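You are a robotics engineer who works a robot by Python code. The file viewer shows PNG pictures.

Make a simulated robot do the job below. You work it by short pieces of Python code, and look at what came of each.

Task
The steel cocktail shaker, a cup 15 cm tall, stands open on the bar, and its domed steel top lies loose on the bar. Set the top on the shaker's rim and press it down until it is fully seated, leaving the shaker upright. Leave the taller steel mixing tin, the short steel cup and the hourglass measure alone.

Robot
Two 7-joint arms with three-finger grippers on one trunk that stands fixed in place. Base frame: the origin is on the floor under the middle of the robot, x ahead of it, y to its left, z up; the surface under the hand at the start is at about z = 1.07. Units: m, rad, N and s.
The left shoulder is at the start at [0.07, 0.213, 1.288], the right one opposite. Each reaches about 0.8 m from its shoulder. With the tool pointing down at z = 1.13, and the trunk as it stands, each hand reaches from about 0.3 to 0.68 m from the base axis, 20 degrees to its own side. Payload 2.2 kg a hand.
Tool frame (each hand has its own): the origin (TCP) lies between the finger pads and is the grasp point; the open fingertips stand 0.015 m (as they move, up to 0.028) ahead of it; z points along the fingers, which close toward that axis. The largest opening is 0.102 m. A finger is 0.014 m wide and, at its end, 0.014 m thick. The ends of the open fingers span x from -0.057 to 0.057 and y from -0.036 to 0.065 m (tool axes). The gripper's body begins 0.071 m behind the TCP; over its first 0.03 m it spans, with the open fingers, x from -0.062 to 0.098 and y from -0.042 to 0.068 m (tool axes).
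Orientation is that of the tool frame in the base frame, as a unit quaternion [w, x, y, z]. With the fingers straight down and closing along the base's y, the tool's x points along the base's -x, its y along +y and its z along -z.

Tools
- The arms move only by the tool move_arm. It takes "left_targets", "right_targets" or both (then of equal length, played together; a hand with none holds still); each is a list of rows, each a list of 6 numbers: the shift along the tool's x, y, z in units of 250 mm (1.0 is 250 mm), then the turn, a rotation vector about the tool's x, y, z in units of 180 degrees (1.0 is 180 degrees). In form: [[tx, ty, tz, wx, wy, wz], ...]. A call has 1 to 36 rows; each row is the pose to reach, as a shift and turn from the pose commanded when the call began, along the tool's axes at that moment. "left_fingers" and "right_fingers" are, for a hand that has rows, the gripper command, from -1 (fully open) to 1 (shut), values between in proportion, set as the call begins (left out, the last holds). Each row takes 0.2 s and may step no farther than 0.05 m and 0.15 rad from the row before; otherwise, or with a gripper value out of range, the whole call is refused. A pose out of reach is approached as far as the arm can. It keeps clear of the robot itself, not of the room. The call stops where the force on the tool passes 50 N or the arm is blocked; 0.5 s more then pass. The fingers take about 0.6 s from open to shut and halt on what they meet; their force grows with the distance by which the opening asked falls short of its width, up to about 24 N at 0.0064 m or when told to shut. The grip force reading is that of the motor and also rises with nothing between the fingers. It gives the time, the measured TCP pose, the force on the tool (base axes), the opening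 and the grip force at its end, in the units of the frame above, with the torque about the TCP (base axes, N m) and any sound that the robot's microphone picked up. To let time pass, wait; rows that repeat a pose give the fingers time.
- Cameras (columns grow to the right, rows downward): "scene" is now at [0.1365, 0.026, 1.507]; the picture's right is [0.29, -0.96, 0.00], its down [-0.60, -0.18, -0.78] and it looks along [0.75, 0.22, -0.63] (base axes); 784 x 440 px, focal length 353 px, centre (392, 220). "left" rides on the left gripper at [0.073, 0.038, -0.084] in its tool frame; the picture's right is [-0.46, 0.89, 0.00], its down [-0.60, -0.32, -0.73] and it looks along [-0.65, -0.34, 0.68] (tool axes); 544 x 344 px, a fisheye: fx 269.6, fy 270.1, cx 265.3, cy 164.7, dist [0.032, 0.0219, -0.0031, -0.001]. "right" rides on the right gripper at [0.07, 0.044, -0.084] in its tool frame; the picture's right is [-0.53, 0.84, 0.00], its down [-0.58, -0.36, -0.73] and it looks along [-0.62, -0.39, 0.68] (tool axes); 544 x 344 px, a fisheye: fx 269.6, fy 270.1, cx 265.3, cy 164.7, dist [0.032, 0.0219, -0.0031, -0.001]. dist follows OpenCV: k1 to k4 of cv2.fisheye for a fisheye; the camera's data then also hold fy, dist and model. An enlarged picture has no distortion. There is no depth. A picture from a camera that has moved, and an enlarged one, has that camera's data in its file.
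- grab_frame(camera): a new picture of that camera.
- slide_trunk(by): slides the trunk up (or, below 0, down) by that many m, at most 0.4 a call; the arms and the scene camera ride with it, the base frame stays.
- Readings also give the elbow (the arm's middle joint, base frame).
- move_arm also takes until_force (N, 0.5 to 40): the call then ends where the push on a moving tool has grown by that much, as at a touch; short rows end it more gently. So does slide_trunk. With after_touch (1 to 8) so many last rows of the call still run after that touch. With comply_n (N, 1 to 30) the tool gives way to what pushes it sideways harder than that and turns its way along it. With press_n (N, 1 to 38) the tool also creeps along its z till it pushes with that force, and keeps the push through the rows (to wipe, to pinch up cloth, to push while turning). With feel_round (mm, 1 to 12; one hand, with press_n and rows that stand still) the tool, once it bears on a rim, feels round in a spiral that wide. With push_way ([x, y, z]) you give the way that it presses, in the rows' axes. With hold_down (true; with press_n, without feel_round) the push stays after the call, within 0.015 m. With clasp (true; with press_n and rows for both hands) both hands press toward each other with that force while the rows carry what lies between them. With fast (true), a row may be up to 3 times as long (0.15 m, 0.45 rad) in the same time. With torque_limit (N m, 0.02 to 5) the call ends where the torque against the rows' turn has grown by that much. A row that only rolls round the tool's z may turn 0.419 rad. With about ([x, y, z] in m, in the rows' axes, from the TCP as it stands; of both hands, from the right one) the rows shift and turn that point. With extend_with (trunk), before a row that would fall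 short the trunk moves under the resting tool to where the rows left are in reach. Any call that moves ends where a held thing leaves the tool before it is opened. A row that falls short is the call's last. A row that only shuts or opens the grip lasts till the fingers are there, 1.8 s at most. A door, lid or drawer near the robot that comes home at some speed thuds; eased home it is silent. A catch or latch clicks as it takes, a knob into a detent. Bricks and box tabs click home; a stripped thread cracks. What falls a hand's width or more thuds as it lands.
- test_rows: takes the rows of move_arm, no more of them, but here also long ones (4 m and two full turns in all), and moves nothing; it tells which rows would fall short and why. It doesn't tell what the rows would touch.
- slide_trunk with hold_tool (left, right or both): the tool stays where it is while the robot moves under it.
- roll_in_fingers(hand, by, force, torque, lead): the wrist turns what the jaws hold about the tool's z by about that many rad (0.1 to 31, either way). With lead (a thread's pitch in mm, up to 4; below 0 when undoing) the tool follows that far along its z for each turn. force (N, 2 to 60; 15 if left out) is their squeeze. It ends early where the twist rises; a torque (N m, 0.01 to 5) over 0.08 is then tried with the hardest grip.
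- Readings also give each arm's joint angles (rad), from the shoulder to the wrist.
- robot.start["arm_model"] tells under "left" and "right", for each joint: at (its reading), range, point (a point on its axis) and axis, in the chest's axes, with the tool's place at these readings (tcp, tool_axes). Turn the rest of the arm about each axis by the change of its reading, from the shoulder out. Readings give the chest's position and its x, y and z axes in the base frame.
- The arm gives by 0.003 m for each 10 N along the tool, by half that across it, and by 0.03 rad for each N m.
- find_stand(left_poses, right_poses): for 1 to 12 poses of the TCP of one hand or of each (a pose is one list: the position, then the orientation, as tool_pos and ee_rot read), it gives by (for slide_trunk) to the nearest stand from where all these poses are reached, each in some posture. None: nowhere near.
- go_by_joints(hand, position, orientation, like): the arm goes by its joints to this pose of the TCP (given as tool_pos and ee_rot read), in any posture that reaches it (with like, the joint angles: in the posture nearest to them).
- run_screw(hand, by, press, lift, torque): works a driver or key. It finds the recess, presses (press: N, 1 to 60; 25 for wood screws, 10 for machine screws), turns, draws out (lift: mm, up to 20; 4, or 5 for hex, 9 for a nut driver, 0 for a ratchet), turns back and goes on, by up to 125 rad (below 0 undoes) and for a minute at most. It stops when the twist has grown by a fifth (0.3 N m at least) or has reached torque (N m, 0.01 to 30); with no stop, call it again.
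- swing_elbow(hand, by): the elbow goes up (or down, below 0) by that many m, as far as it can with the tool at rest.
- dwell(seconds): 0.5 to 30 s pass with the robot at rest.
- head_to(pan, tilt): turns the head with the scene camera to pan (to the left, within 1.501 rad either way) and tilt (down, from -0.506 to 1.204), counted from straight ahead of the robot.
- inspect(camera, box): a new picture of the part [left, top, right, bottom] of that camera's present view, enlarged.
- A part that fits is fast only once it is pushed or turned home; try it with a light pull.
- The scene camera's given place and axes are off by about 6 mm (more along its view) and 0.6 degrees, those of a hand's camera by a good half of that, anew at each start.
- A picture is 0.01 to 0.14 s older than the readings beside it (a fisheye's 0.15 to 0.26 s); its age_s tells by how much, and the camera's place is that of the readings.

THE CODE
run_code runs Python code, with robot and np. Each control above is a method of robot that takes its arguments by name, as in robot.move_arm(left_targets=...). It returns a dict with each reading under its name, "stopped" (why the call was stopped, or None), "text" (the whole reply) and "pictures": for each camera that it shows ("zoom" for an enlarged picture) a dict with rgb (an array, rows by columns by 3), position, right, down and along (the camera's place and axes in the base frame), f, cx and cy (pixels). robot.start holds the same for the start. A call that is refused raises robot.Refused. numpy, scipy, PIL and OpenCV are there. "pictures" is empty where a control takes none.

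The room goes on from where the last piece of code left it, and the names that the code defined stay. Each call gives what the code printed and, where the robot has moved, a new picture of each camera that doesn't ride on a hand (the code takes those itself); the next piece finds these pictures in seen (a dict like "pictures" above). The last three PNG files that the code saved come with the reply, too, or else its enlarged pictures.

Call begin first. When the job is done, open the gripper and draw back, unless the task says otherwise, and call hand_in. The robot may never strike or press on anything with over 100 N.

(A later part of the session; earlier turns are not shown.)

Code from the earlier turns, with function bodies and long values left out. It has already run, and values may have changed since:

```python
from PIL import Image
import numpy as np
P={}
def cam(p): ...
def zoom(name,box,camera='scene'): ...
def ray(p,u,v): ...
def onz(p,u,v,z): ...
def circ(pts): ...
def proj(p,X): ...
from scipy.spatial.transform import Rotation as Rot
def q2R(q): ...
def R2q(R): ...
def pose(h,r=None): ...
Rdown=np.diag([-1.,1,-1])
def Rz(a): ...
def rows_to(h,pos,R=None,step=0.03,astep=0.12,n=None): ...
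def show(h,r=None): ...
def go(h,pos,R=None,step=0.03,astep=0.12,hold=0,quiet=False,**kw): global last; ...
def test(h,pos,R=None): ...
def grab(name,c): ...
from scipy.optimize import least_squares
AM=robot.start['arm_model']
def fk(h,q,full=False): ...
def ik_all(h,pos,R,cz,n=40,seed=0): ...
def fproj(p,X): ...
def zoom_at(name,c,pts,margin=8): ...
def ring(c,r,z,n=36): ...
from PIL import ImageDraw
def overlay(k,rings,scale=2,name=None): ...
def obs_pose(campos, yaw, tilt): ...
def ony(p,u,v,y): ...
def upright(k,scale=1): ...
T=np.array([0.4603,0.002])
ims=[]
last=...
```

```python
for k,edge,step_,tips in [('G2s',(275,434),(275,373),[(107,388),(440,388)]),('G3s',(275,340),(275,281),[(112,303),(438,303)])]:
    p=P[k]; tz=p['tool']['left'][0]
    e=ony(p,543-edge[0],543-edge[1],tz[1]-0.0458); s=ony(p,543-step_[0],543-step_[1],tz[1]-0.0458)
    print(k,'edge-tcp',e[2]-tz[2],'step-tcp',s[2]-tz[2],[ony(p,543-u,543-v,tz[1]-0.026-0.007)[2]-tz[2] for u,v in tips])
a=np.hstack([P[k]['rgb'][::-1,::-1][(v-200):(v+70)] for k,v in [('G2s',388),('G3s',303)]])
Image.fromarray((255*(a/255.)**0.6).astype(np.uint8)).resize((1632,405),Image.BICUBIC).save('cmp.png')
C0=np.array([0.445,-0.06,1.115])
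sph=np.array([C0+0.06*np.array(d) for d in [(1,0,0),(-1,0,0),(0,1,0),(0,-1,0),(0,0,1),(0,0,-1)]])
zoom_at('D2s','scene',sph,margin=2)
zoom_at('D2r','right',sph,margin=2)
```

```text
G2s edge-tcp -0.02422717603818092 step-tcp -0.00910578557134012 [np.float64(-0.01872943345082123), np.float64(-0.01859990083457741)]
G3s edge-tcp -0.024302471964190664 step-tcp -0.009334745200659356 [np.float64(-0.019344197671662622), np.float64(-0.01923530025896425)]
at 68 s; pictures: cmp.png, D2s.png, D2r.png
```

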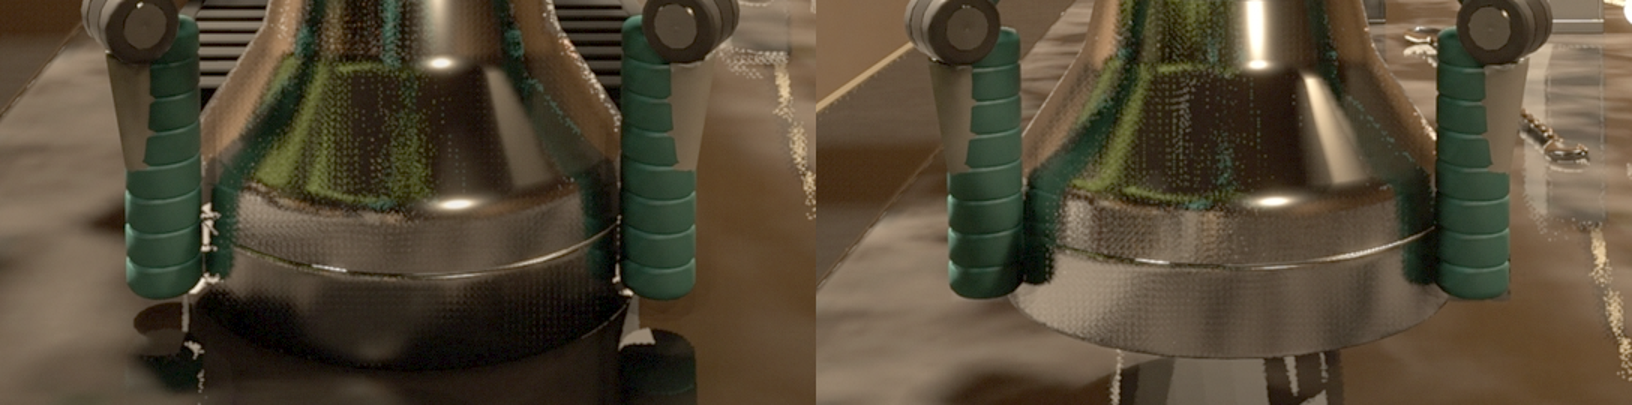

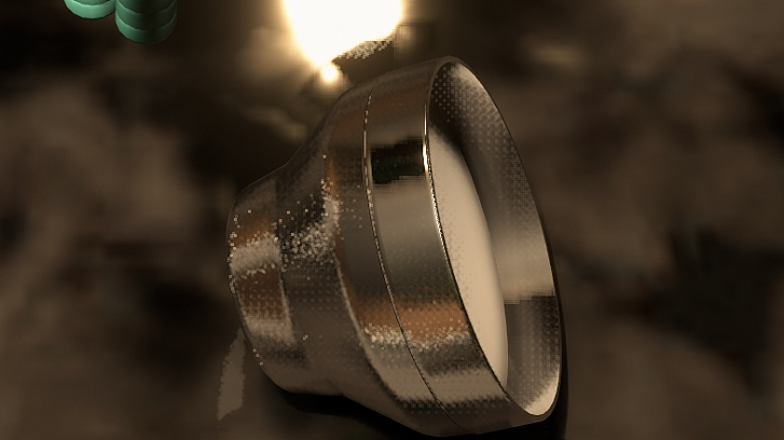

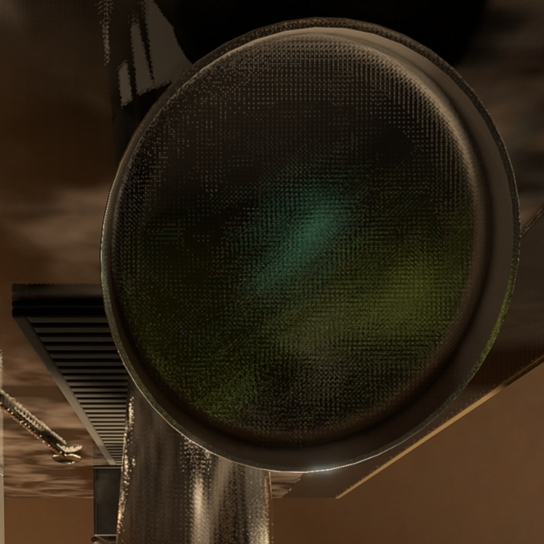

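```python
def frame_of(a):
    a=a/np.linalg.norm(a); u=np.cross(a,[0,0,1.]) if abs(a[2])<0.95 else np.cross(a,[1.,0,0]); u/=np.linalg.norm(u); return u,np.cross(u,a)
def ring3(c,a,r,h=0,n=60):
    u,v=frame_of(a); t=np.linspace(0,2*np.pi,n,endpoint=False)[:,None]
    return c+a*h+r*(np.cos(t)*u+np.sin(t)*v)
def axis_of(yaw,el): return np.array([np.cos(yaw)*np.cos(el),np.sin(yaw)*np.cos(el),np.sin(el)])
def fit_circle(obs,x0,r=0.0457):
    def f(x):
        c=x[:3]; a=axis_of(x[3],x[4]); out=[]
        for k,pts,rr,h in obs:
            uv=proj(P[k],ring3(c,a,rr,h,720))
            sc=np.linalg.norm(c-P[k]['position'])/P[k]['f']*1000
            for q in pts:
                d=np.linalg.norm(uv-q,axis=1); i=d.argmin(); t=uv[(i+1)%720]-uv[i-1]; t/=np.linalg.norm(t)
                e=np.array(q)-uv[i]; out.append((t[0]*e[1]-t[1]*e[0])*sc)
        return np.array(out)
    s=least_squares(f,x0,x_scale=[.01,.01,.01,.1,.1]); return s.x,np.std(s.fun)
o1=('D2s',[(450,57),(432,80),(426,130),(434,210),(460,300),(495,375),(535,416),(555,395),(561,340),(551,240),(522,150),(485,82)],0.0452,0)
o2=('D2r',[(102,260),(115,175),(160,90),(230,42),(320,26),(400,40),(470,85),(510,160),(520,240),(500,335),(450,405),(380,455),(300,472),(215,455),(150,405),(112,330)],0.0455,0)
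for o in [[o1],[o2],[o1,o2]]:
    x,s=fit_circle(o,[0.445,-0.08,1.12,1.57,-0.4]); print(np.round(x,4),np.degrees(x[3:]),s)
Cc=x[:3]; A=axis_of(x[3],x[4])
prof=[(0.0455,0),(0.0457,0.0148),(0.044,0.025),(0.030,0.046),(0.026,0.060)]
for k in ['D2s','D2r']: overlay(k,[(ring3(Cc,A,r,h),'cyan') for r,h in prof],scale=1)
```

```text
[ 0.4432 -0.0855  1.1066  1.5215 -0.4891] [ 87.17369593 -28.02108338] 0.27323683141441946
[ 0.4384 -0.0837  1.12    1.6411 -0.5037] [ 94.02965195 -28.85959934] 0.5499219020194505
[ 0.4371 -0.0831  1.1193  1.5326 -0.4776] [ 87.81017607 -27.36229286] 0.8858362168917789
at 68 s; pictures: D2s_o.png, D2r_o.png
```

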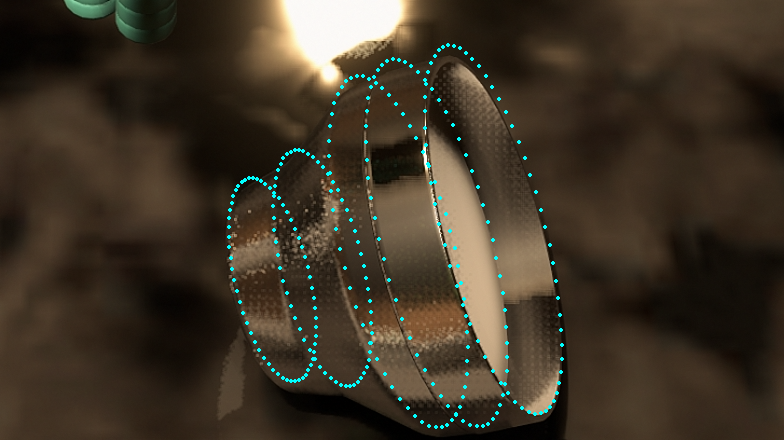

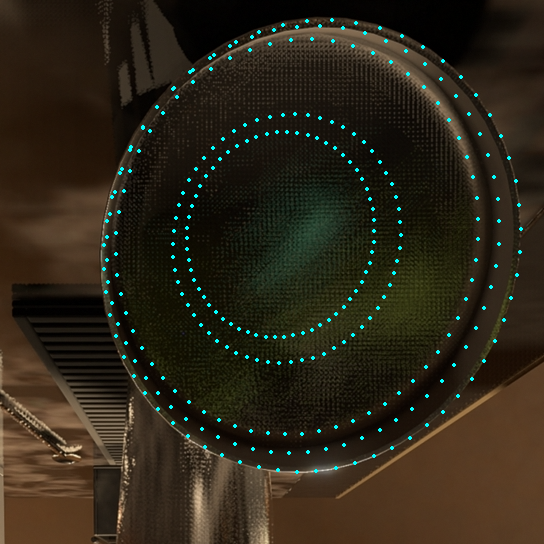

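```python
def Rright(a):  # tool z along a, tool +y finger on top
    z=a/np.linalg.norm(a); y=np.array([0,0,1.])-z*z[2]; y/=np.linalg.norm(y); return np.c_[np.cross(y,z),y,z]
def Rleft(a):   # tool z against a, tool +y finger underneath
    z=-a/np.linalg.norm(a); y=np.array([0,0,-1.])+z*z[2]; y/=np.linalg.norm(y); return np.c_[np.cross(y,z),y,z]
print('grasp'); ik_all('right',Cc,Rright(A),1.389,n=12)
for el in [30,45]:
    a=axis_of(np.radians(90),np.radians(el)); H=np.array([0.52,-0.06,1.31])
    print(el,'right'); ik_all('right',H,Rright(a),1.389,n=12)
    print(el,'left'); ik_all('left',H,Rleft(a),1.389,n=12)
go('left',[0.46,0.004,1.25],Rdown,left_fingers=-1)
go('left',[0.45,-0.02,1.29],Rdown,hold=2)
zoom_at('D2l','left',sph,margin=2); overlay('D2l',[(ring3(Cc,A,r,h),'cyan') for r,h in prof],scale=1)
```

```text
grasp
[ 1.65  0.89 -2.29  1.81  0.03  0.52  2.67] margin 0.28 elbow [ 0.28 -0.43  1.39]
[ 1.82 -0.37  2.57  1.81 -1.35 -1.71 -1.37] margin 0.0 elbow [ 0.35 -0.12  1.44]
[ 0.37  0.69 -0.47  1.81 -1.42  1.2  -2.65] margin 0.36 elbow [ 0.18 -0.39  1.17]
[ 1.82  0.77 -2.55  1.81 -2.69 -0.57 -0.81] margin 0.02 elbow [ 0.3  -0.41  1.42]
[ 0.41  0.73 -0.54  1.81  1.77 -1.14  0.49] margin 0.7 elbow [ 0.19 -0.4   1.18]
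[ 0.63  0.91 -0.91  1.81 -1.15  0.91 -2.74] margin 0.26 elbow [ 0.2  -0.44  1.24]
30 right
[ 1.38  0.69 -1.91  1.36  0.77  1.3   2.35] margin 0.65 elbow [ 0.31 -0.38  1.33]
[ 0.53  0.03  0.07  1.36 -1.06  1.48 -2.83] margin 0.17 elbow [ 0.25 -0.22  1.14]
[ 1.4   0.68 -1.94  1.36 -2.36 -1.31 -0.81] margin 0.5 elbow [ 0.32 -0.38  1.34]
[ 0.53  0.11 -0.03  1.36  2.19 -1.41  0.27] margin 0.51 elbow [ 0.25 -0.24  1.14]
30 left
[ 2.19  0.29 -2.46  1.52  0.53  0.7   2.92] margin 0.08 elbow [0.32 0.28 1.54]
[ 1.13  0.34 -0.79  1.52 -1.46  1.26 -2.19] margin 0.74 elbow [0.34 0.3  1.28]
[ 1.48  0.52 -1.34  1.52 -1.01  0.9  -2.33] margin 0.67 elbow [0.35 0.34 1.37]
[ 1.2   0.4  -0.9   1.52  1.77 -1.18  0.94] margin 0.8 elbow [0.34 0.31 1.3 ]
45 right
[ 1.22  0.58 -1.78  1.24  0.85  1.47  2.29] margin 0.54 elbow [ 0.32 -0.35  1.29]
[ 0.51 -0.09  0.13  1.24 -0.93  1.52 -2.96] margin 0.05 elbow [ 0.24 -0.19  1.14]
[ 1.22  0.58 -1.79  1.24 -2.29 -1.47 -0.85] margin 0.54 elbow [ 0.32 -0.35  1.29]
[ 0.5  -0.02  0.02  1.24  2.33 -1.45  0.13] margin 0.38 elbow [ 0.24 -0.21  1.14]
45 left
[ 1.38  0.34 -1.03  1.45 -1.43  1.33 -2.09] margin 0.67 elbow [0.36 0.29 1.35]
[ 1.52  0.4  -1.25  1.45 -1.25  1.18 -2.13] margin 0.8 elbow [0.36 0.31 1.38]
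[ 1.34  0.31 -0.95  1.45  1.66 -1.39  1.06] margin 0.62 elbow [0.36 0.28 1.34]
[ 1.74  0.43 -1.59  1.45 -0.97  0.98 -2.24] margin 0.76 elbow [0.35 0.31 1.44]
left stopped None t 69.3 pos [0.461, 0.0034, 1.2505] q [0.0, 0.0, 1.0, -0.001] F [0.4, 0.5, -0.2] T [-0.04, 0.01, -0.05] w 0.1001 gf 0.1
left stopped None t 70.3 pos [0.4502, -0.0198, 1.2889] q [0.0, 0.0, 1.0, -0.001] F [-0.1, 0.0, -0.2] T [-0.01, 0.0, 0.01] w 0.1001 gf 0.1
at 70 s; pictures: scene, D2l.png, D2l_o.png
```

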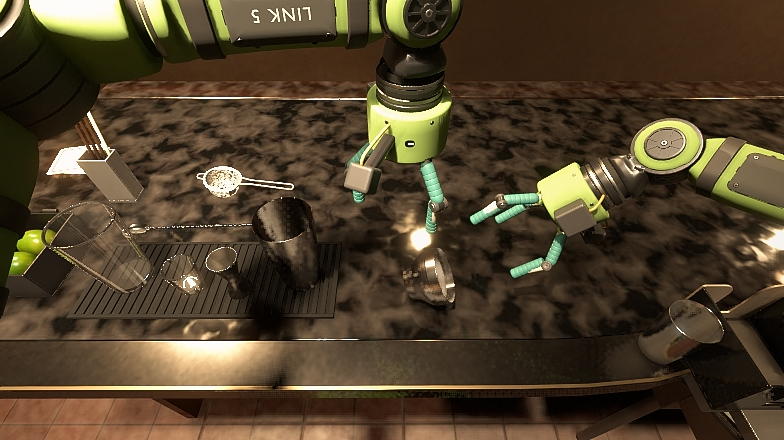

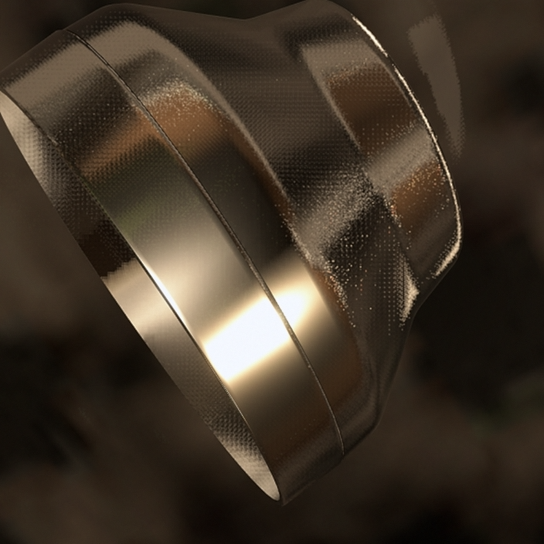

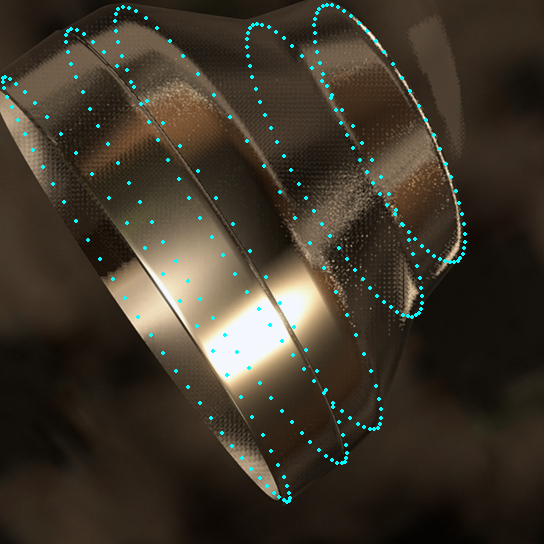

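```python
o3=('D2l',[(0,90),(35,124),(80,182),(140,264),(200,346),(245,418),(272,470),(280,499),(245,466),(200,410),(150,345),(100,274),(50,196),(10,132)],0.0453,0)
x,s=fit_circle([o2,o3],[0.438,-0.083,1.12,1.54,-0.48]); print(np.round(x,4),np.degrees(x[3:]),s)
x3,s=fit_circle([o3],x); print(np.round(x3,4),np.degrees(x3[3:]),s)
Cc=x[:3]; A=axis_of(x[3],x[4])
go('left',[0.45,0.0,1.35],Rdown)
pr,Rr=pose('right')
go('right',[0.46,-0.19,1.27],Rr)
RG=Rright(A)
test('right',[0.44,-0.19,1.27],RG)
go('right',[0.44,-0.19,1.27],RG); print(last['right_joint angles'],last['right_elbow'])
test('right',Cc-0.07*A,RG)
```

```text
[ 0.4378 -0.0844  1.1201  1.557  -0.4777] [ 89.21103767 -27.36934813] 0.48708748124630624
[ 0.4375 -0.0859  1.1168  1.5552 -0.4793] [ 89.10603748 -27.46295543] 0.19390717797276372
left stopped None t 71.4 pos [0.4488, 0.0007, 1.3489] q [0.0, 0.0, 1.0, 0.002] F [0.3, 0.3, 0.1] T [0.0, -0.03, 0.02] w 0.1001 gf 0.1
right stopped None t 72.5 pos [0.4589, -0.1912, 1.2702] q [-0.342, 0.807, -0.443, -0.189] F [0.6, 0.3, 0.8] T [0.01, 0.03, 0.01] w 0.0996 gf 0.1
every row is in reach
right stopped None t 76.8 pos [0.4406, -0.1912, 1.2693] q [0.002, 0.006, 0.853, 0.521] F [0.7, 0.4, -1.0] T [0.01, -0.01, 0.0] w 0.0996 gf 0.0
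[1.773, 1.265, -1.909, 1.801, 2.707, -1.023, 0.112] [0.185, -0.4906, 1.4097]
every row is in reach
at 77 s; pictures: scene
```

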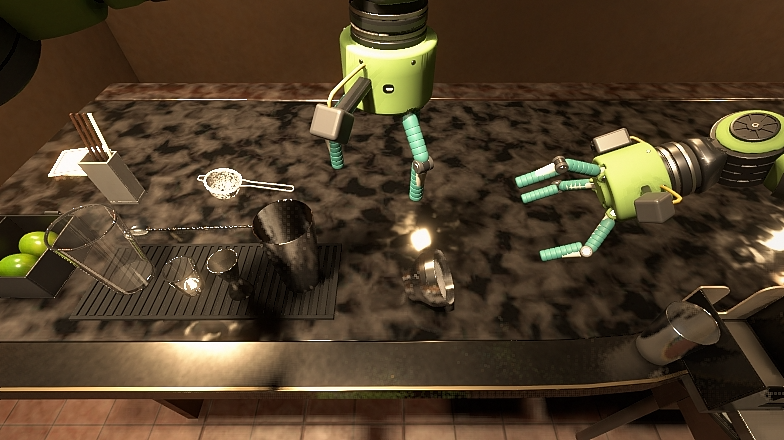

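```python
def ik_near(h,pos,R,q0,ez=None,cz=1.389):
    rg=np.array(AM[h]['range'])
    def f(q):
        p,Rr,pts=fk(h,q,True)
        return np.r_[100*(p+[0,0,cz]-pos),30*Rot.from_matrix(Rr@R.T).as_rotvec(),0.01*(q-q0),0 if ez is None else 5*(pts[3][2]+cz-ez)]
    s=least_squares(f,np.clip(q0,rg[:,0]+1e-3,rg[:,1]-1e-3),bounds=(rg[:,0],rg[:,1]))
    q=s.x; pts=fk(h,q,True)[2]+[0,0,cz]
    print(np.round(q,2),'err',round(np.linalg.norm(s.fun[:6]),3),'elbow',np.round(pts[3],2),'wrist',np.round(pts[5],2)); return q
q0=np.array([1.65,0.89,-2.29,1.81,0.03,0.52,2.67])
for nm,pos,R in [('grasp',Cc,RG),('pre',Cc-0.07*A,RG),('pre2',Cc-0.07*A+[0,0,0.08],RG),('high',np.array([0.48,-0.16,1.33]),Rright(axis_of(np.pi/2,0))),('high2',np.array([0.48,-0.16,1.36]),Rright(axis_of(np.pi/2,-0.2))),('ho',np.array([0.52,-0.06,1.31]),Rright(axis_of(np.pi/2,0.7)))]:
    print(nm)
    for ez in [1.33,1.38,1.43]: ik_near('right',pos,R,q0,ez)
```

```text
grasp
[ 1.42  0.97 -1.95  1.79 -0.39  0.59  3.  ] err 0.008 elbow [ 0.26 -0.45  1.35] wrist [ 0.44 -0.27  1.22]
[ 1.61  0.91 -2.22  1.79 -0.07  0.56  2.75] err 0.0 elbow [ 0.27 -0.44  1.38] wrist [ 0.44 -0.27  1.22]
[ 1.83  0.75 -2.57  1.79  0.44  0.6   2.34] err 0.001 elbow [ 0.3  -0.41  1.42] wrist [ 0.44 -0.27  1.22]
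pre
[ 1.51  1.13 -1.96  1.79 -0.39  0.78  3.  ] err 0.017 elbow [ 0.22 -0.47  1.37] wrist [ 0.43 -0.34  1.25]
[ 1.6   1.11 -2.08  1.79 -0.31  0.76  2.94] err 0.0 elbow [ 0.23 -0.47  1.38] wrist [ 0.43 -0.34  1.25]
[ 1.92  0.96 -2.55  1.79  0.12  0.74  2.59] err 0.0 elbow [ 0.25 -0.45  1.43] wrist [ 0.43 -0.34  1.25]
pre2
[ 2.05  1.1  -2.38  1.88 -0.17  0.79  3.  ] err 0.045 elbow [ 0.22 -0.47  1.44] wrist [ 0.43 -0.34  1.33]
[ 2.05  1.1  -2.38  1.88 -0.17  0.79  3.  ] err 0.025 elbow [ 0.22 -0.47  1.44] wrist [ 0.43 -0.34  1.33]
[ 2.05  1.1  -2.39  1.88 -0.17  0.79  3.  ] err 0.005 elbow [ 0.22 -0.47  1.44] wrist [ 0.43 -0.34  1.33]
high
[ 1.42  1.14 -1.56  1.61 -0.01  1.1   3.  ] err 0.014 elbow [ 0.22 -0.47  1.37] wrist [ 0.48 -0.37  1.33]
[ 1.54  1.13 -1.72  1.61  0.07  1.1   2.94] err 0.0 elbow [ 0.22 -0.47  1.38] wrist [ 0.48 -0.37  1.33]
[ 1.92  1.05 -2.26  1.61  0.36  1.14  2.72] err 0.0 elbow [ 0.23 -0.46  1.43] wrist [ 0.48 -0.37  1.33]
high2
[ 2.08  1.07 -2.23  1.64  0.12  1.08  3.  ] err 0.048 elbow [ 0.22 -0.47  1.45] wrist [ 0.48 -0.37  1.4 ]
[ 2.08  1.07 -2.23  1.64  0.12  1.08  3.  ] err 0.029 elbow [ 0.22 -0.47  1.45] wrist [ 0.48 -0.37  1.4 ]
[ 2.09  1.07 -2.24  1.64  0.12  1.08  3.  ] err 0.01 elbow [ 0.22 -0.47  1.46] wrist [ 0.48 -0.37  1.4 ]
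ho
[ 1.4   0.58 -2.07  1.28  0.99  1.51  2.23] err 0.0 elbow [ 0.33 -0.36  1.33] wrist [ 0.52 -0.22  1.17]
[ 1.62  0.39 -2.56  1.28  1.35  1.78  2.12] err 0.0 elbow [ 0.36 -0.31  1.38] wrist [ 0.52 -0.22  1.17]
[ 1.63  0.39 -2.57  1.28  1.36  1.79  2.11] err 0.013 elbow [ 0.36 -0.31  1.38] wrist [ 0.52 -0.22  1.17]
at 77 s; pictures: none, as the robot has not moved
```

```python
p=P['U1']; tp,tR=p['tool']['left']
for u,v,y in [(482,220,-0.02),(482,335,-0.02),(424,203,-0.02),(107,200,0),(424,150,0),(0,385,0.03)]:
    X=ony(p,543-u,543-v,tp[1]+y); print(np.round(tR.T@(X-tp),4))
def Rright2(a): return Rright(a)@Rz(np.radians(120))
RG=Rright2(A)
for pt in [(-0.066,0.025,-0.07),(-0.066,-0.025,-0.07),(-0.066,0.025,-0.11),(0,0.065,0.015),(-0.057,-0.033,0.015),(0.057,-0.033,0.015),(0,0.078,-0.04),(0.07,0.044,-0.084)]:
    print(pt,np.round(Cc+0.004*A+RG@np.array(pt),3))
q0=np.array([1.65,0.89,-2.29,1.81,0.03,0.52,-1.5])
for nm,pos,R in [('grasp',Cc,RG),('pre',Cc-0.07*A,RG),('high',np.array([0.46,-0.2,1.36]),RG),('ho',np.array([0.52,-0.06,1.31]),Rright2(axis_of(np.pi/2,0.7)))]:
    print(nm)
    for ez in [1.33,1.38,1.45]: ik_near('right',pos,R,q0,ez)
```

```text
[-0.0547 -0.0207 -0.1004]
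[-0.0544 -0.0205 -0.0715]
[-0.0404 -0.0207 -0.1048]
[ 0.0412 -0.0006 -0.1152]
[-0.0435 -0.0009 -0.1286]
[ 0.0765  0.0297 -0.0741]
(-0.066, 0.025, -0.07) [ 0.425 -0.175  1.089]
(-0.066, -0.025, -0.07) [ 0.382 -0.163  1.111]
(-0.066, 0.025, -0.11) [ 0.425 -0.21   1.107]
(0, 0.065, 0.015) [ 0.494 -0.083  1.083]
(-0.057, -0.033, 0.015) [ 0.381 -0.082  1.082]
(0.057, -0.033, 0.015) [ 0.438 -0.037  1.17 ]
(0, 0.078, -0.04) [ 0.505 -0.135  1.102]
(0.07, 0.044, -0.084) [ 0.51  -0.139  1.191]
grasp
[ 1.28  0.99 -1.77  1.79 -0.56  0.63 -1.06] err 0.0 elbow [ 0.25 -0.45  1.33] wrist [ 0.44 -0.27  1.22]
[ 1.61  0.91 -2.22  1.79 -0.07  0.56 -1.44] err 0.0 elbow [ 0.27 -0.44  1.38] wrist [ 0.44 -0.27  1.22]
[ 1.83  0.75 -2.57  1.79  0.44  0.6  -1.85] err 0.005 elbow [ 0.3  -0.41  1.42] wrist [ 0.44 -0.27  1.22]
pre
[ 1.15  1.15 -1.49  1.79 -0.64  0.86 -0.99] err 0.0 elbow [ 0.21 -0.48  1.33] wrist [ 0.43 -0.34  1.25]
[ 1.6   1.11 -2.08  1.79 -0.31  0.76 -1.25] err 0.0 elbow [ 0.23 -0.47  1.38] wrist [ 0.43 -0.34  1.25]
[ 1.93  0.95 -2.57  1.79  0.14  0.74 -1.61] err 0.003 elbow [ 0.25 -0.45  1.43] wrist [ 0.43 -0.34  1.25]
high
[ 1.06  1.07 -0.62  1.68 -0.85  1.45 -0.4 ] err 0.0 elbow [ 0.22 -0.47  1.33] wrist [ 0.46 -0.39  1.46]
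[ 1.42  1.19 -1.15  1.68 -0.64  1.3  -0.56] err 0.0 elbow [ 0.21 -0.48  1.38] wrist [ 0.46 -0.39  1.46]
[ 2.13  1.18 -2.06  1.68 -0.32  1.17 -0.82] err 0.0 elbow [ 0.19 -0.48  1.45] wrist [ 0.46 -0.39  1.46]
ho
[ 1.4   0.58 -2.06  1.28  0.99  1.51 -1.96] err 0.0 elbow [ 0.33 -0.36  1.33] wrist [ 0.52 -0.22  1.17]
[ 1.62  0.39 -2.56  1.28  1.35  1.78 -2.07] err 0.0 elbow [ 0.36 -0.31  1.38] wrist [ 0.52 -0.22  1.17]
[ 1.63  0.39 -2.57  1.28  1.36  1.79 -2.08] err 0.018 elbow [ 0.36 -0.31  1.38] wrist [ 0.52 -0.22  1.17]
at 77 s; pictures: none, as the robot has not moved
```

```python
go('left',[0.47,0.14,1.42],Rdown)
pr,Rr=pose('right')
go('right',[0.46,-0.22,1.42],Rr); print(last['right_joint angles'],last['right_elbow'])
q=ik_near('right',np.array([0.46,-0.22,1.42]),RG,q0,1.48)
try:
    last=robot.go_by_joints(hand='right',position=[0.46,-0.22,1.42],orientation=R2q(RG),like=list(q))
    show('right'); print(last['right_joint angles'],last['right_elbow'])
except robot.Refused as e: print('refused',e)
```

```text
left stopped None t 78.5 pos [0.4701, 0.1401, 1.4236] q [0.001, 0.0, 1.0, 0.0] F [-0.1, -0.1, 0.5] T [-0.03, -0.04, 0.01] w 0.1001 gf 0.0
right stopped None t 80.3 pos [0.4593, -0.2189, 1.4193] q [0.003, 0.006, 0.854, 0.52] F [-0.1, -0.1, 0.4] T [0.07, 0.03, -0.01] w 0.1 gf 0.0
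[2.009, 1.196, -1.745, 1.576, 2.735, -1.339, 0.4] [0.1934, -0.4835, 1.4482]
[ 2.34  1.14 -2.18  1.56 -0.24  1.31 -0.78] err 0.0 elbow [ 0.19 -0.48  1.48] wrist [ 0.46 -0.41  1.52]
right stopped None t 84.9 pos [0.4599, -0.2192, 1.4193] q [-0.447, 0.743, 0.422, 0.264] F [0.4, -0.3, -0.1] T [-0.01, 0.04, 0.01] w 0.0995 gf 0.1
[2.276, 1.157, -2.105, 1.571, -0.276, 1.302, -0.759] [0.1885, -0.4815, 1.4785]
at 85 s; pictures: scene
```

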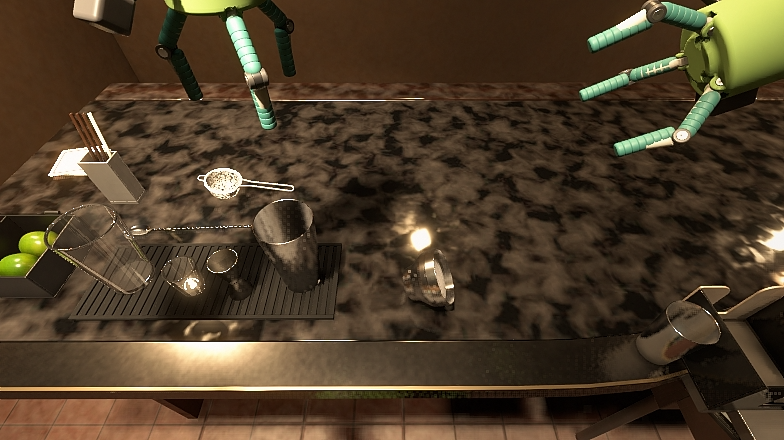

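```python
def arm(h): print(h,last[h+'_joint angles'],'elbow',last[h+'_elbow'])
go('right',Cc-0.06*A+[0,0,0.12],RG); arm('right')
go('right',Cc-0.06*A+[0,0,0.04],RG,step=0.02); arm('right')
go('right',Cc-0.05*A,RG,step=0.012,hold=2); arm('right')
go('left',[0.45,-0.03,1.33],Rdown,hold=1)
grab('A1r','right')
sph=np.array([Cc+0.01*A+0.075*np.array(d) for d in [(1,0,0),(-1,0,0),(0,1,0),(0,-1,0),(0,0,1),(0,0,-1)]])
zoom_at('A1z','right',ring3(Cc,A,0.06),margin=2); overlay('A1z',[(ring3(Cc,A,0.0455,0),'cyan')],scale=1,name='A1z')
zoom_at('A1l','left',sph,margin=2); overlay('A1l',[(ring3(Cc,A,0.0455,0),'cyan')],scale=1,name='A1l')
```

```text
right stopped None t 86.6 pos [0.4366, -0.1391, 1.2698] q [-0.448, 0.743, 0.421, 0.265] F [-1.1, 0.4, 0.6] T [0.0, -0.02, 0.0] w 0.0995 gf 0.2
right [1.976, 1.159, -2.162, 1.909, -0.333, 0.831, -0.963] elbow [0.2059, -0.4794, 1.4341]
right stopped None t 88.2 pos [0.4361, -0.1372, 1.186] q [-0.452, 0.742, 0.422, 0.259] F [0.8, -0.1, 1.0] T [-0.02, -0.01, -0.02] w 0.0995 gf 0.2
right [1.712, 1.107, -2.126, 1.836, -0.302, 0.761, -1.176] elbow [0.2302, -0.4715, 1.4036]
right stopped None t 89.4 pos [0.4365, -0.128, 1.1441] q [-0.446, 0.744, 0.423, 0.262] F [0.5, 0.1, 0.2] T [0.01, -0.04, -0.04] w 0.0995 gf 0.1
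right [1.593, 1.052, -2.122, 1.791, -0.262, 0.691, -1.299] elbow [0.2436, -0.4619, 1.3843]
left stopped None t 91.4 pos [0.4499, -0.0303, 1.3291] q [0.0, 0.0, 1.0, -0.002] F [-0.5, 0.6, 0.8] T [-0.04, -0.01, -0.01] w 0.1001 gf 0.0
at 91 s; pictures: scene, A1r.png, A1z.png, A1l.png
```

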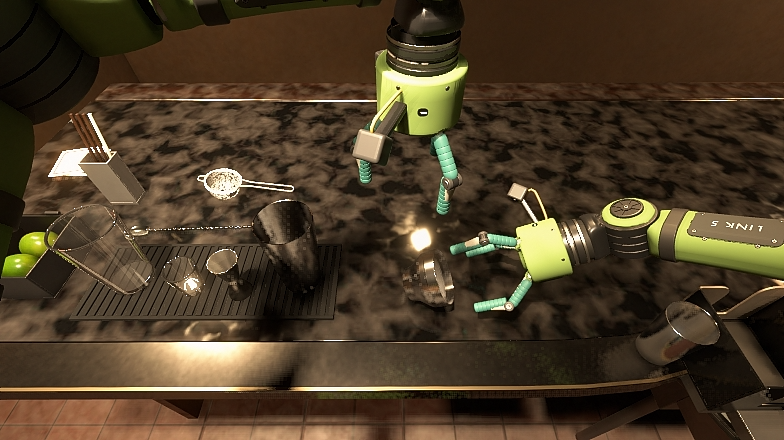

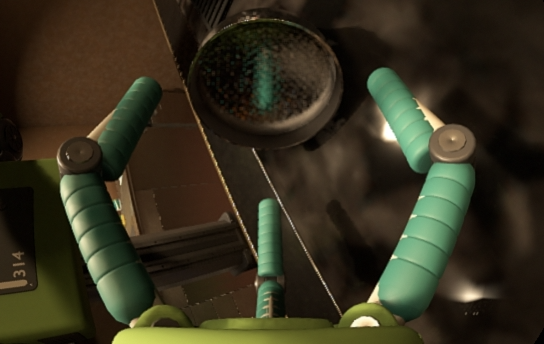

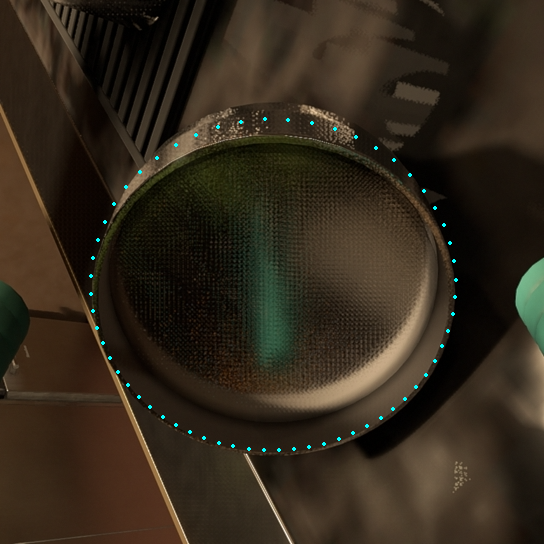

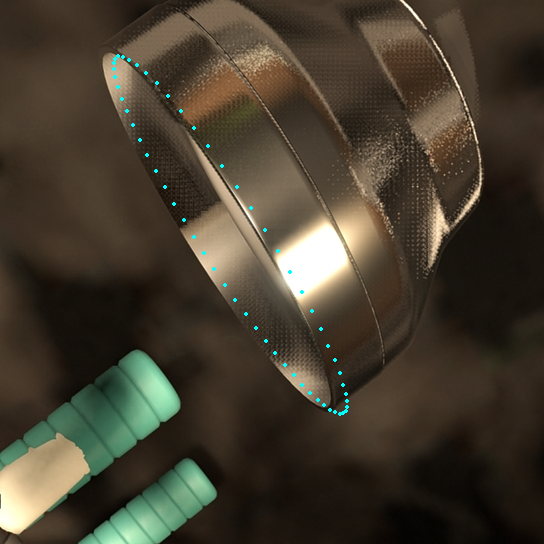

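```python
o4=('A1z',[(93,298),(105,228),(145,176),(205,145),(270,135),(335,144),(395,176),(440,230),(455,290),(440,365),(400,415),(340,447),(275,456),(210,446),(150,413),(108,360)],0.0455,0)
o5=('A1l',[(104,55),(130,64),(160,91),(190,126),(235,188),(275,254),(310,325),(330,378),(332,408),(300,388),(260,343),(220,288),(183,228),(145,160),(115,98)],0.0453,0)
for o in [[o4],[o5],[o3,o5],[o2,o4],[o2,o3,o4,o5]]:
    x,s=fit_circle(o,[0.438,-0.083,1.12,1.54,-0.48]); print([k[0] for k in o],np.round(x,4),np.round(np.degrees(x[3:]),1),round(s,2))
def tips_overlay(h,k,ext=0.015,w=None):
    p=P[k]; tp,tR=pose(h); w=w or last[h+'_grip_width']
    im=Image.fromarray(p['rgb']).resize((544*3,344*3),Image.BICUBIC); d=ImageDraw.Draw(im)
    for ang in np.radians([90,210,330]):
        e=np.array([np.cos(ang),np.sin(ang),0]); t=np.array([-np.sin(ang),np.cos(ang),0])
        for z in [ext-0.002,ext-0.02]:
            pts=[tp+tR@(e*(w/2+0.007+0.007*np.cos(b))+t*0.007*np.sin(b)+[0,0,z]) for b in np.linspace(0,6.28,16)]
            for u,v in fproj(p,np.array(pts)): d.ellipse([3*u-.5,3*v-.5,3*u+2.5,3*v+2.5],fill='red')
    im.crop((240,90,1400,830)).save(k+'_t.png')
tips_overlay('right','A1r'); tips_overlay('left','A1l_full')
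```

```text
['A1z'] [ 0.4361 -0.0867  1.1205  1.5155 -0.5035] [ 86.8 -28.9] 0.24
['A1l'] [ 0.4359 -0.0863  1.1188  1.5462 -0.4826] [ 88.6 -27.6] 0.4
['D2l', 'A1l'] [ 0.4369 -0.0869  1.1155  1.5514 -0.4833] [ 88.9 -27.7] 0.61
['D2r', 'A1z'] [ 0.4371 -0.0874  1.1215  1.4745 -0.4967] [ 84.5 -28.5] 0.81
['D2r', 'D2l', 'A1z', 'A1l'] [ 0.4366 -0.0854  1.12    1.5457 -0.4806] [ 88.6 -27.5] 0.99
at 91 s; pictures: A1r_t.png, A1l_full_t.png
```

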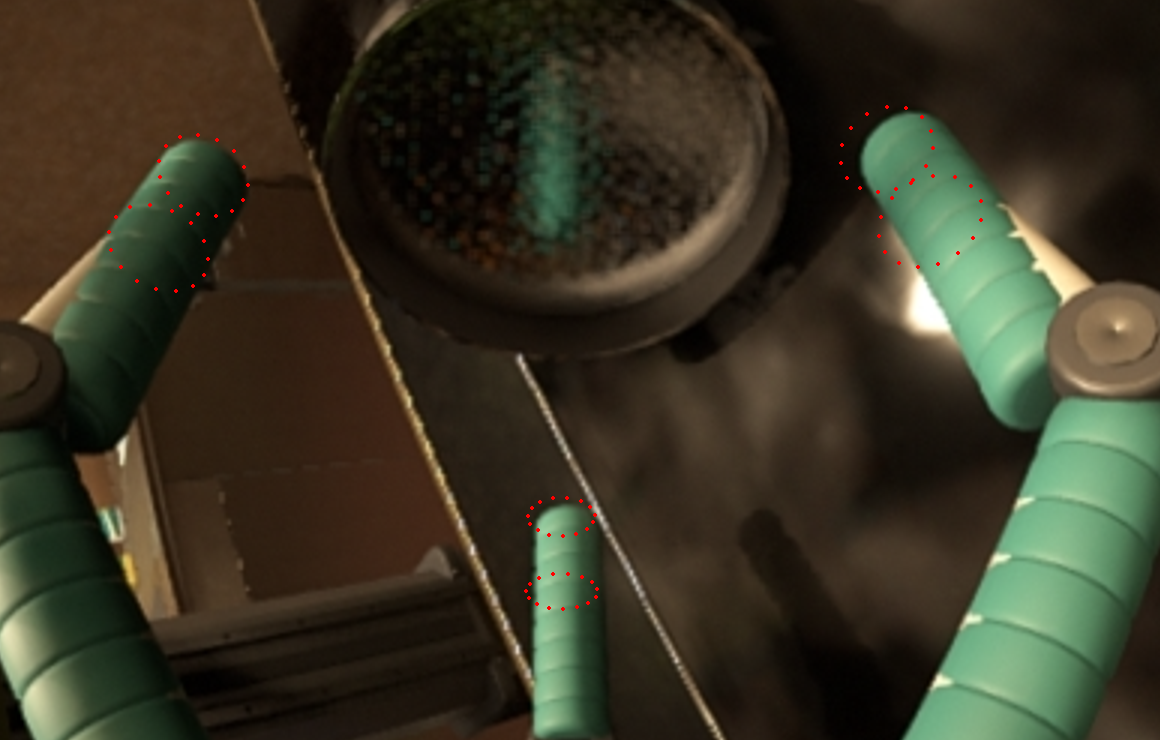

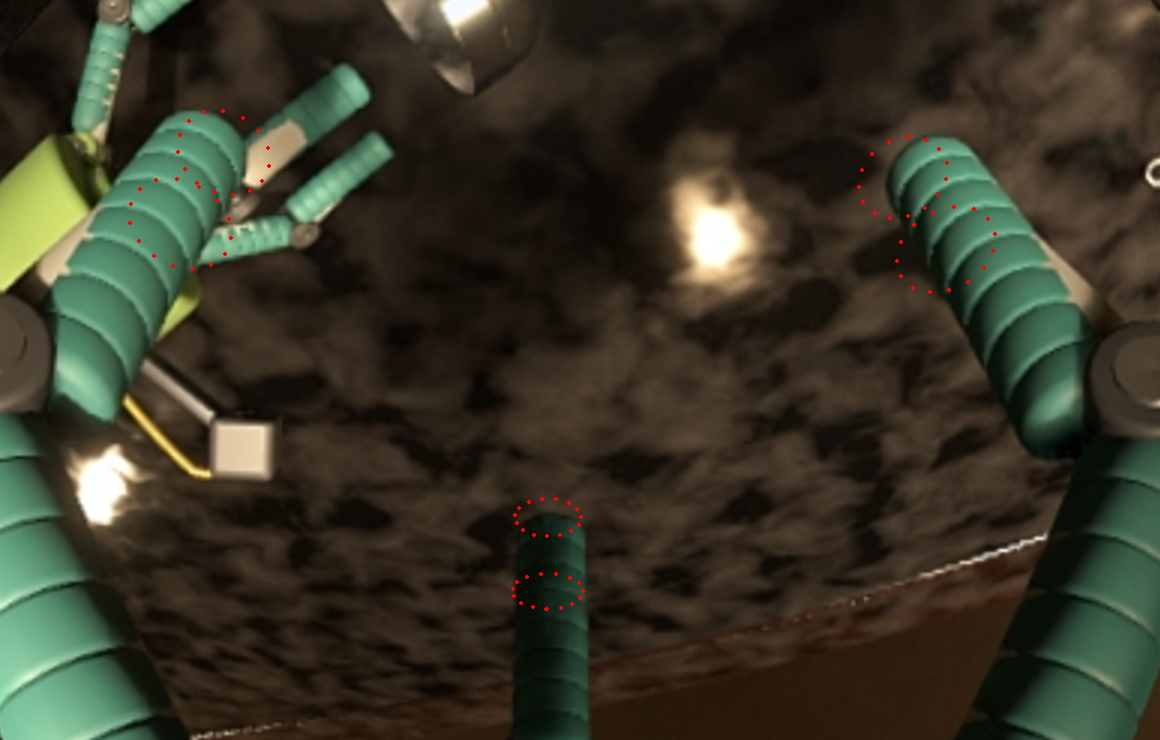

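```python
Cc=np.array([0.4362,-0.086,1.1197]); A=axis_of(np.radians(88.3),np.radians(-27.7)); RG=Rright2(A)
go('right',Cc-0.025*A,RG,step=0.008,hold=2)
go('right',Cc-0.008*A,RG,step=0.005,hold=2,until_force=3)
print('off',RG.T@(pose('right')[0]-Cc))
zoom_at('A2z','right',ring3(Cc,A,0.065),margin=2)
zoom_at('A2l','left',sph,margin=2)
```

```text
right stopped None t 92.7 pos [0.4373, -0.108, 1.1306] q [-0.444, 0.747, 0.417, 0.266] F [-0.7, -0.1, 0.5] T [0.03, 0.01, -0.01] w 0.0995 gf 0.0
right stopped None t 94.1 pos [0.4351, -0.0927, 1.1243] q [-0.444, 0.747, 0.417, 0.266] F [1.2, 0.3, -0.8] T [0.0, 0.04, 0.0] w 0.0995 gf 0.0
off [ 0.00036765 -0.00125236 -0.00809669]
at 94 s; pictures: scene, A2z.png, A2l.png
```

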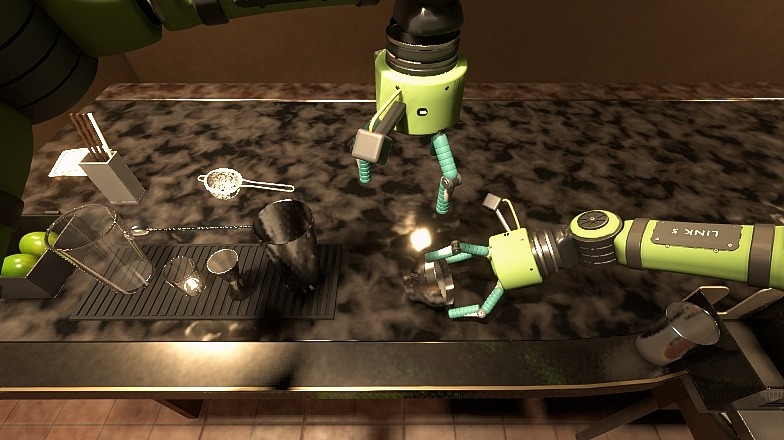

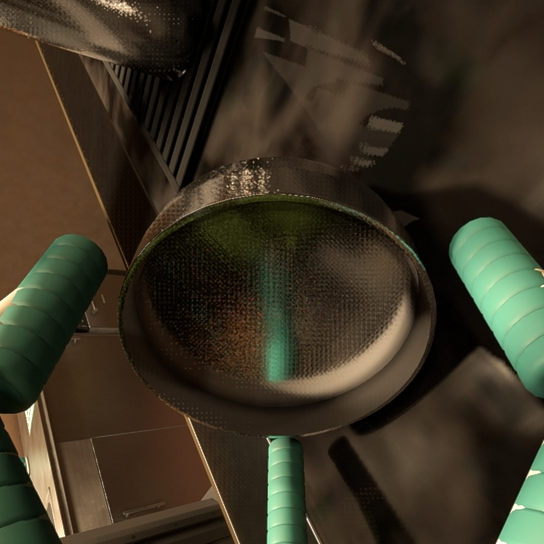

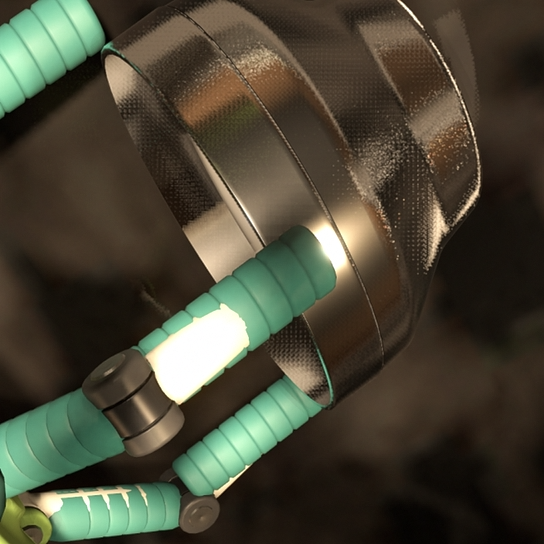

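```python
go('right',Cc+0.009*A,RG,step=0.005,hold=2,until_force=3)
print('off',RG.T@(pose('right')[0]-Cc))
if last['stopped'] is None:
    last=robot.move_arm(right_targets=[[0]*6]*3,right_fingers=-0.8); show('right')
    last=robot.move_arm(right_targets=[[0]*6]*4,right_fingers=1); show('right')
    zoom_at('A3z','right',ring3(Cc,A,0.065),margin=2)
    zoom_at('A3l','left',sph,margin=2)
```

```text
right stopped None t 95.5 pos [0.4372, -0.0781, 1.115] q [-0.444, 0.747, 0.417, 0.266] F [0.5, -0.2, -0.5] T [-0.01, 0.0, 0.0] w 0.0995 gf 0.0
off [-3.04300917e-05  9.01141669e-04  9.20255496e-03]
right stopped None t 96.5 pos [0.4372, -0.0782, 1.115] q [-0.444, 0.747, 0.417, 0.266] F [-0.2, -0.3, 0.4] T [-0.04, -0.03, -0.02] w 0.0898 gf 0.4
right stopped None t 97.7 pos [0.4377, -0.0787, 1.1169] q [-0.445, 0.746, 0.418, 0.266] F [-0.3, -0.4, 2.9] T [-0.01, -0.01, -0.01] w 0.0872 gf 23.4
at 98 s; pictures: scene, A3z.png, A3l.png
```

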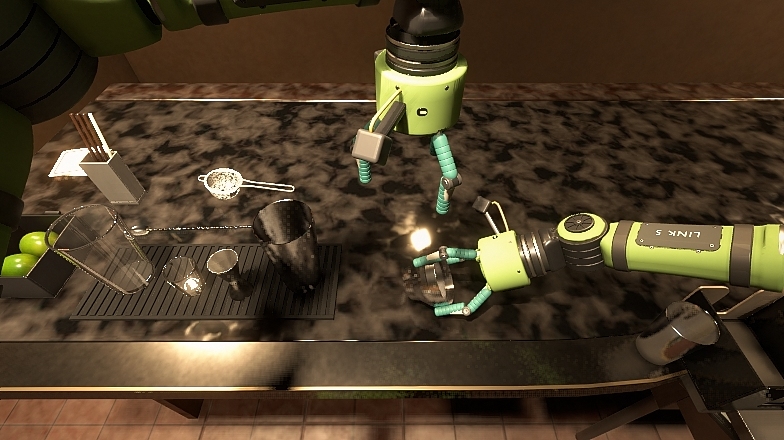

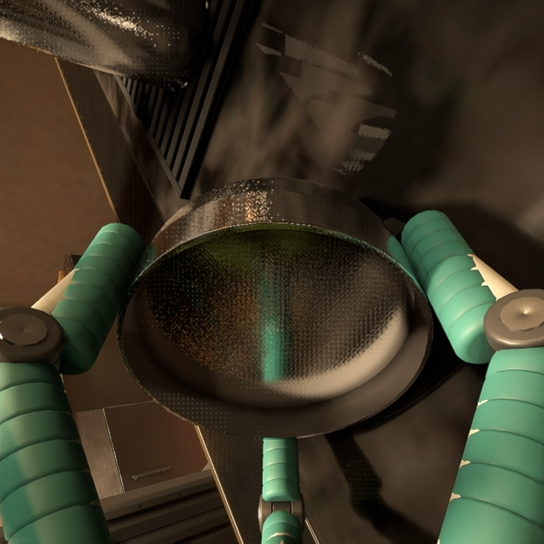

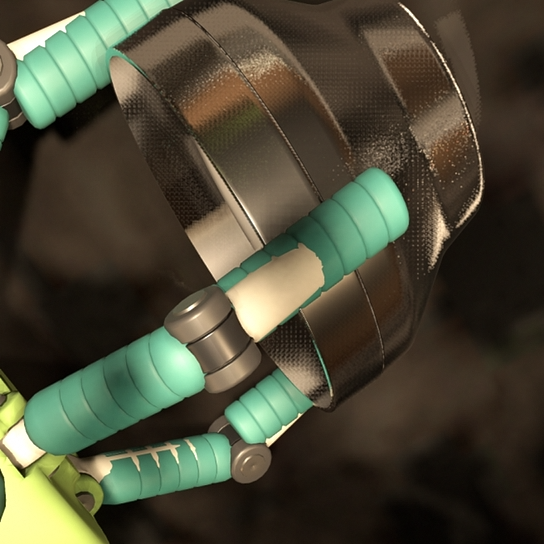

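```python
aH=axis_of(np.pi/2,np.radians(35)); H=np.array([0.52,-0.07,1.30])
RL=Rleft(aH); RR=Rright2(aH)
test('left',H+0.16*aH,RL)
go('left',H+0.16*aH,RL); arm('left')
pr,Rr=pose('right')
go('right',pr+[0,0,0.02],None,step=0.006,hold=2)
last=robot.dwell(seconds=4); show('right')
tp,tR=pose('right')
zoom_at('A4z','right',ring3(tp-0.009*tR[:,2],tR[:,2],0.065),margin=2)
```

```text
every row is in reach
left stopped None t 99.9 pos [0.5191, 0.0606, 1.3907] q [0.0, 0.002, 0.887, -0.462] F [0.2, 0.4, -0.3] T [-0.01, 0.02, -0.01] w 0.1001 gf 0.0
left [1.689, 0.745, -1.351, 1.484, -0.813, 1.197, -2.41] elbow [0.3111, 0.3991, 1.429]
right stopped None t 101.1 pos [0.4377, -0.0803, 1.1344] q [-0.444, 0.747, 0.417, 0.265] F [0.3, -0.4, -0.5] T [-0.04, -0.02, 0.01] w 0.0872 gf 23.5
right stopped None t 105.1 pos [0.4377, -0.0801, 1.1343] q [-0.444, 0.747, 0.417, 0.265] F [0.2, 0.5, -0.9] T [-0.02, 0.0, -0.05] w 0.0872 gf 23.8
at 105 s; pictures: scene, A4z.png
```

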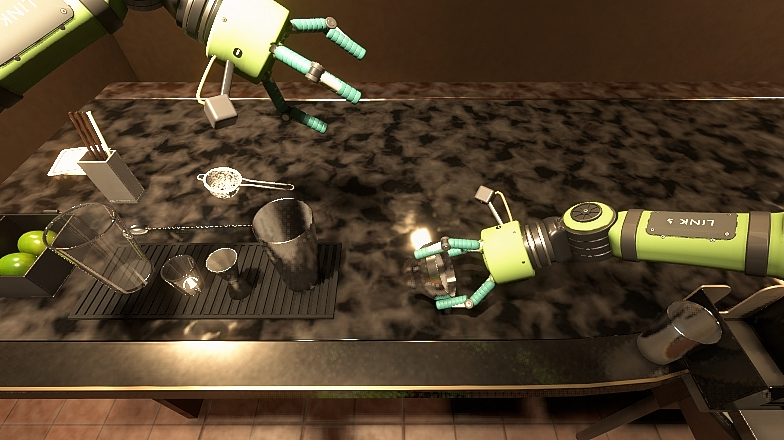

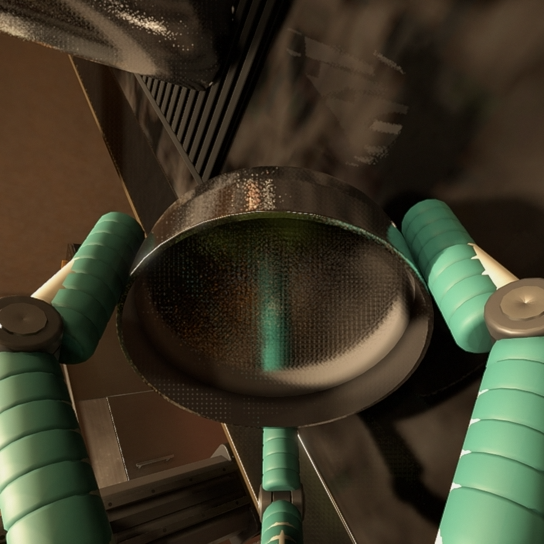

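```python
go('right',[0.52,-0.08,1.14],RG,step=0.012); arm('right')
if last['stopped'] is None:
    R1=Rright2(axis_of(np.pi/2,0)); test('right',[0.52,-0.08,1.19],R1)
    go('right',[0.52,-0.08,1.19],R1,step=0.01,astep=0.05); arm('right')
    test('right',H,RR)
```

```text
right stopped None t 107.0 pos [0.5207, -0.0782, 1.1401] q [-0.444, 0.747, 0.417, 0.265] F [-0.3, 0.2, -0.8] T [0.01, -0.01, -0.01] w 0.0872 gf 23.2
right [1.569, 0.754, -2.077, 1.457, -0.124, 0.745, -1.288] elbow [0.3066, -0.403, 1.3725]
every row is in reach
right stopped None t 109.5 pos [0.5208, -0.0804, 1.1892] q [-0.612, 0.613, 0.352, 0.355] F [0.1, 0.7, -0.1] T [0.01, -0.01, -0.02] w 0.0872 gf 23.4
right [1.264, 0.778, -1.756, 1.299, 0.154, 1.061, -1.559] elbow [0.2911, -0.4071, 1.3092]
every row is in reach
at 110 s; pictures: scene
```

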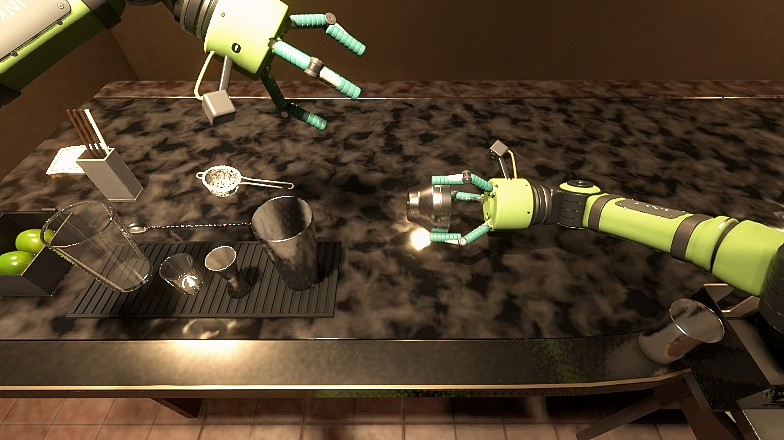

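```python
go('right',[0.52,-0.075,1.255],Rright2(axis_of(np.pi/2,np.radians(18))),step=0.01,astep=0.05); arm('right')
if last['stopped'] is None and last['right_elbow'][2]>1.27:
    go('right',H,RR,step=0.01,astep=0.05,hold=2); arm('right')
    tp,tR=pose('right')
    zoom_at('A5z','right',ring3(tp-0.009*tR[:,2],tR[:,2],0.065),margin=2)
    grab('A5l','left')
    for d in [0.06,0.03,0.01,0.0]: test('left',tp+d*tR[:,2],RL)
```

```text
right stopped None t 111.4 pos [0.5189, -0.0748, 1.2564] q [0.7, -0.51, -0.295, -0.403] F [0.1, 0.2, 0.0] T [-0.02, 0.01, 0.0] w 0.0872 gf 23.6
right [1.187, 0.759, -1.621, 1.312, 0.347, 1.175, -1.628] elbow [0.2898, -0.4019, 1.2986]
right stopped None t 113.2 pos [0.5196, -0.0707, 1.2999] q [0.769, -0.398, -0.23, -0.444] F [0.6, -0.3, -1.0] T [-0.02, -0.02, -0.03] w 0.0872 gf 23.4
right [1.098, 0.681, -1.508, 1.29, 0.527, 1.286, -1.709] elbow [0.2952, -0.3804, 1.275]
every row is in reach
every row is in reach
every row is in reach
every row is in reach
at 113 s; pictures: scene, A5z.png, A5l.png
```

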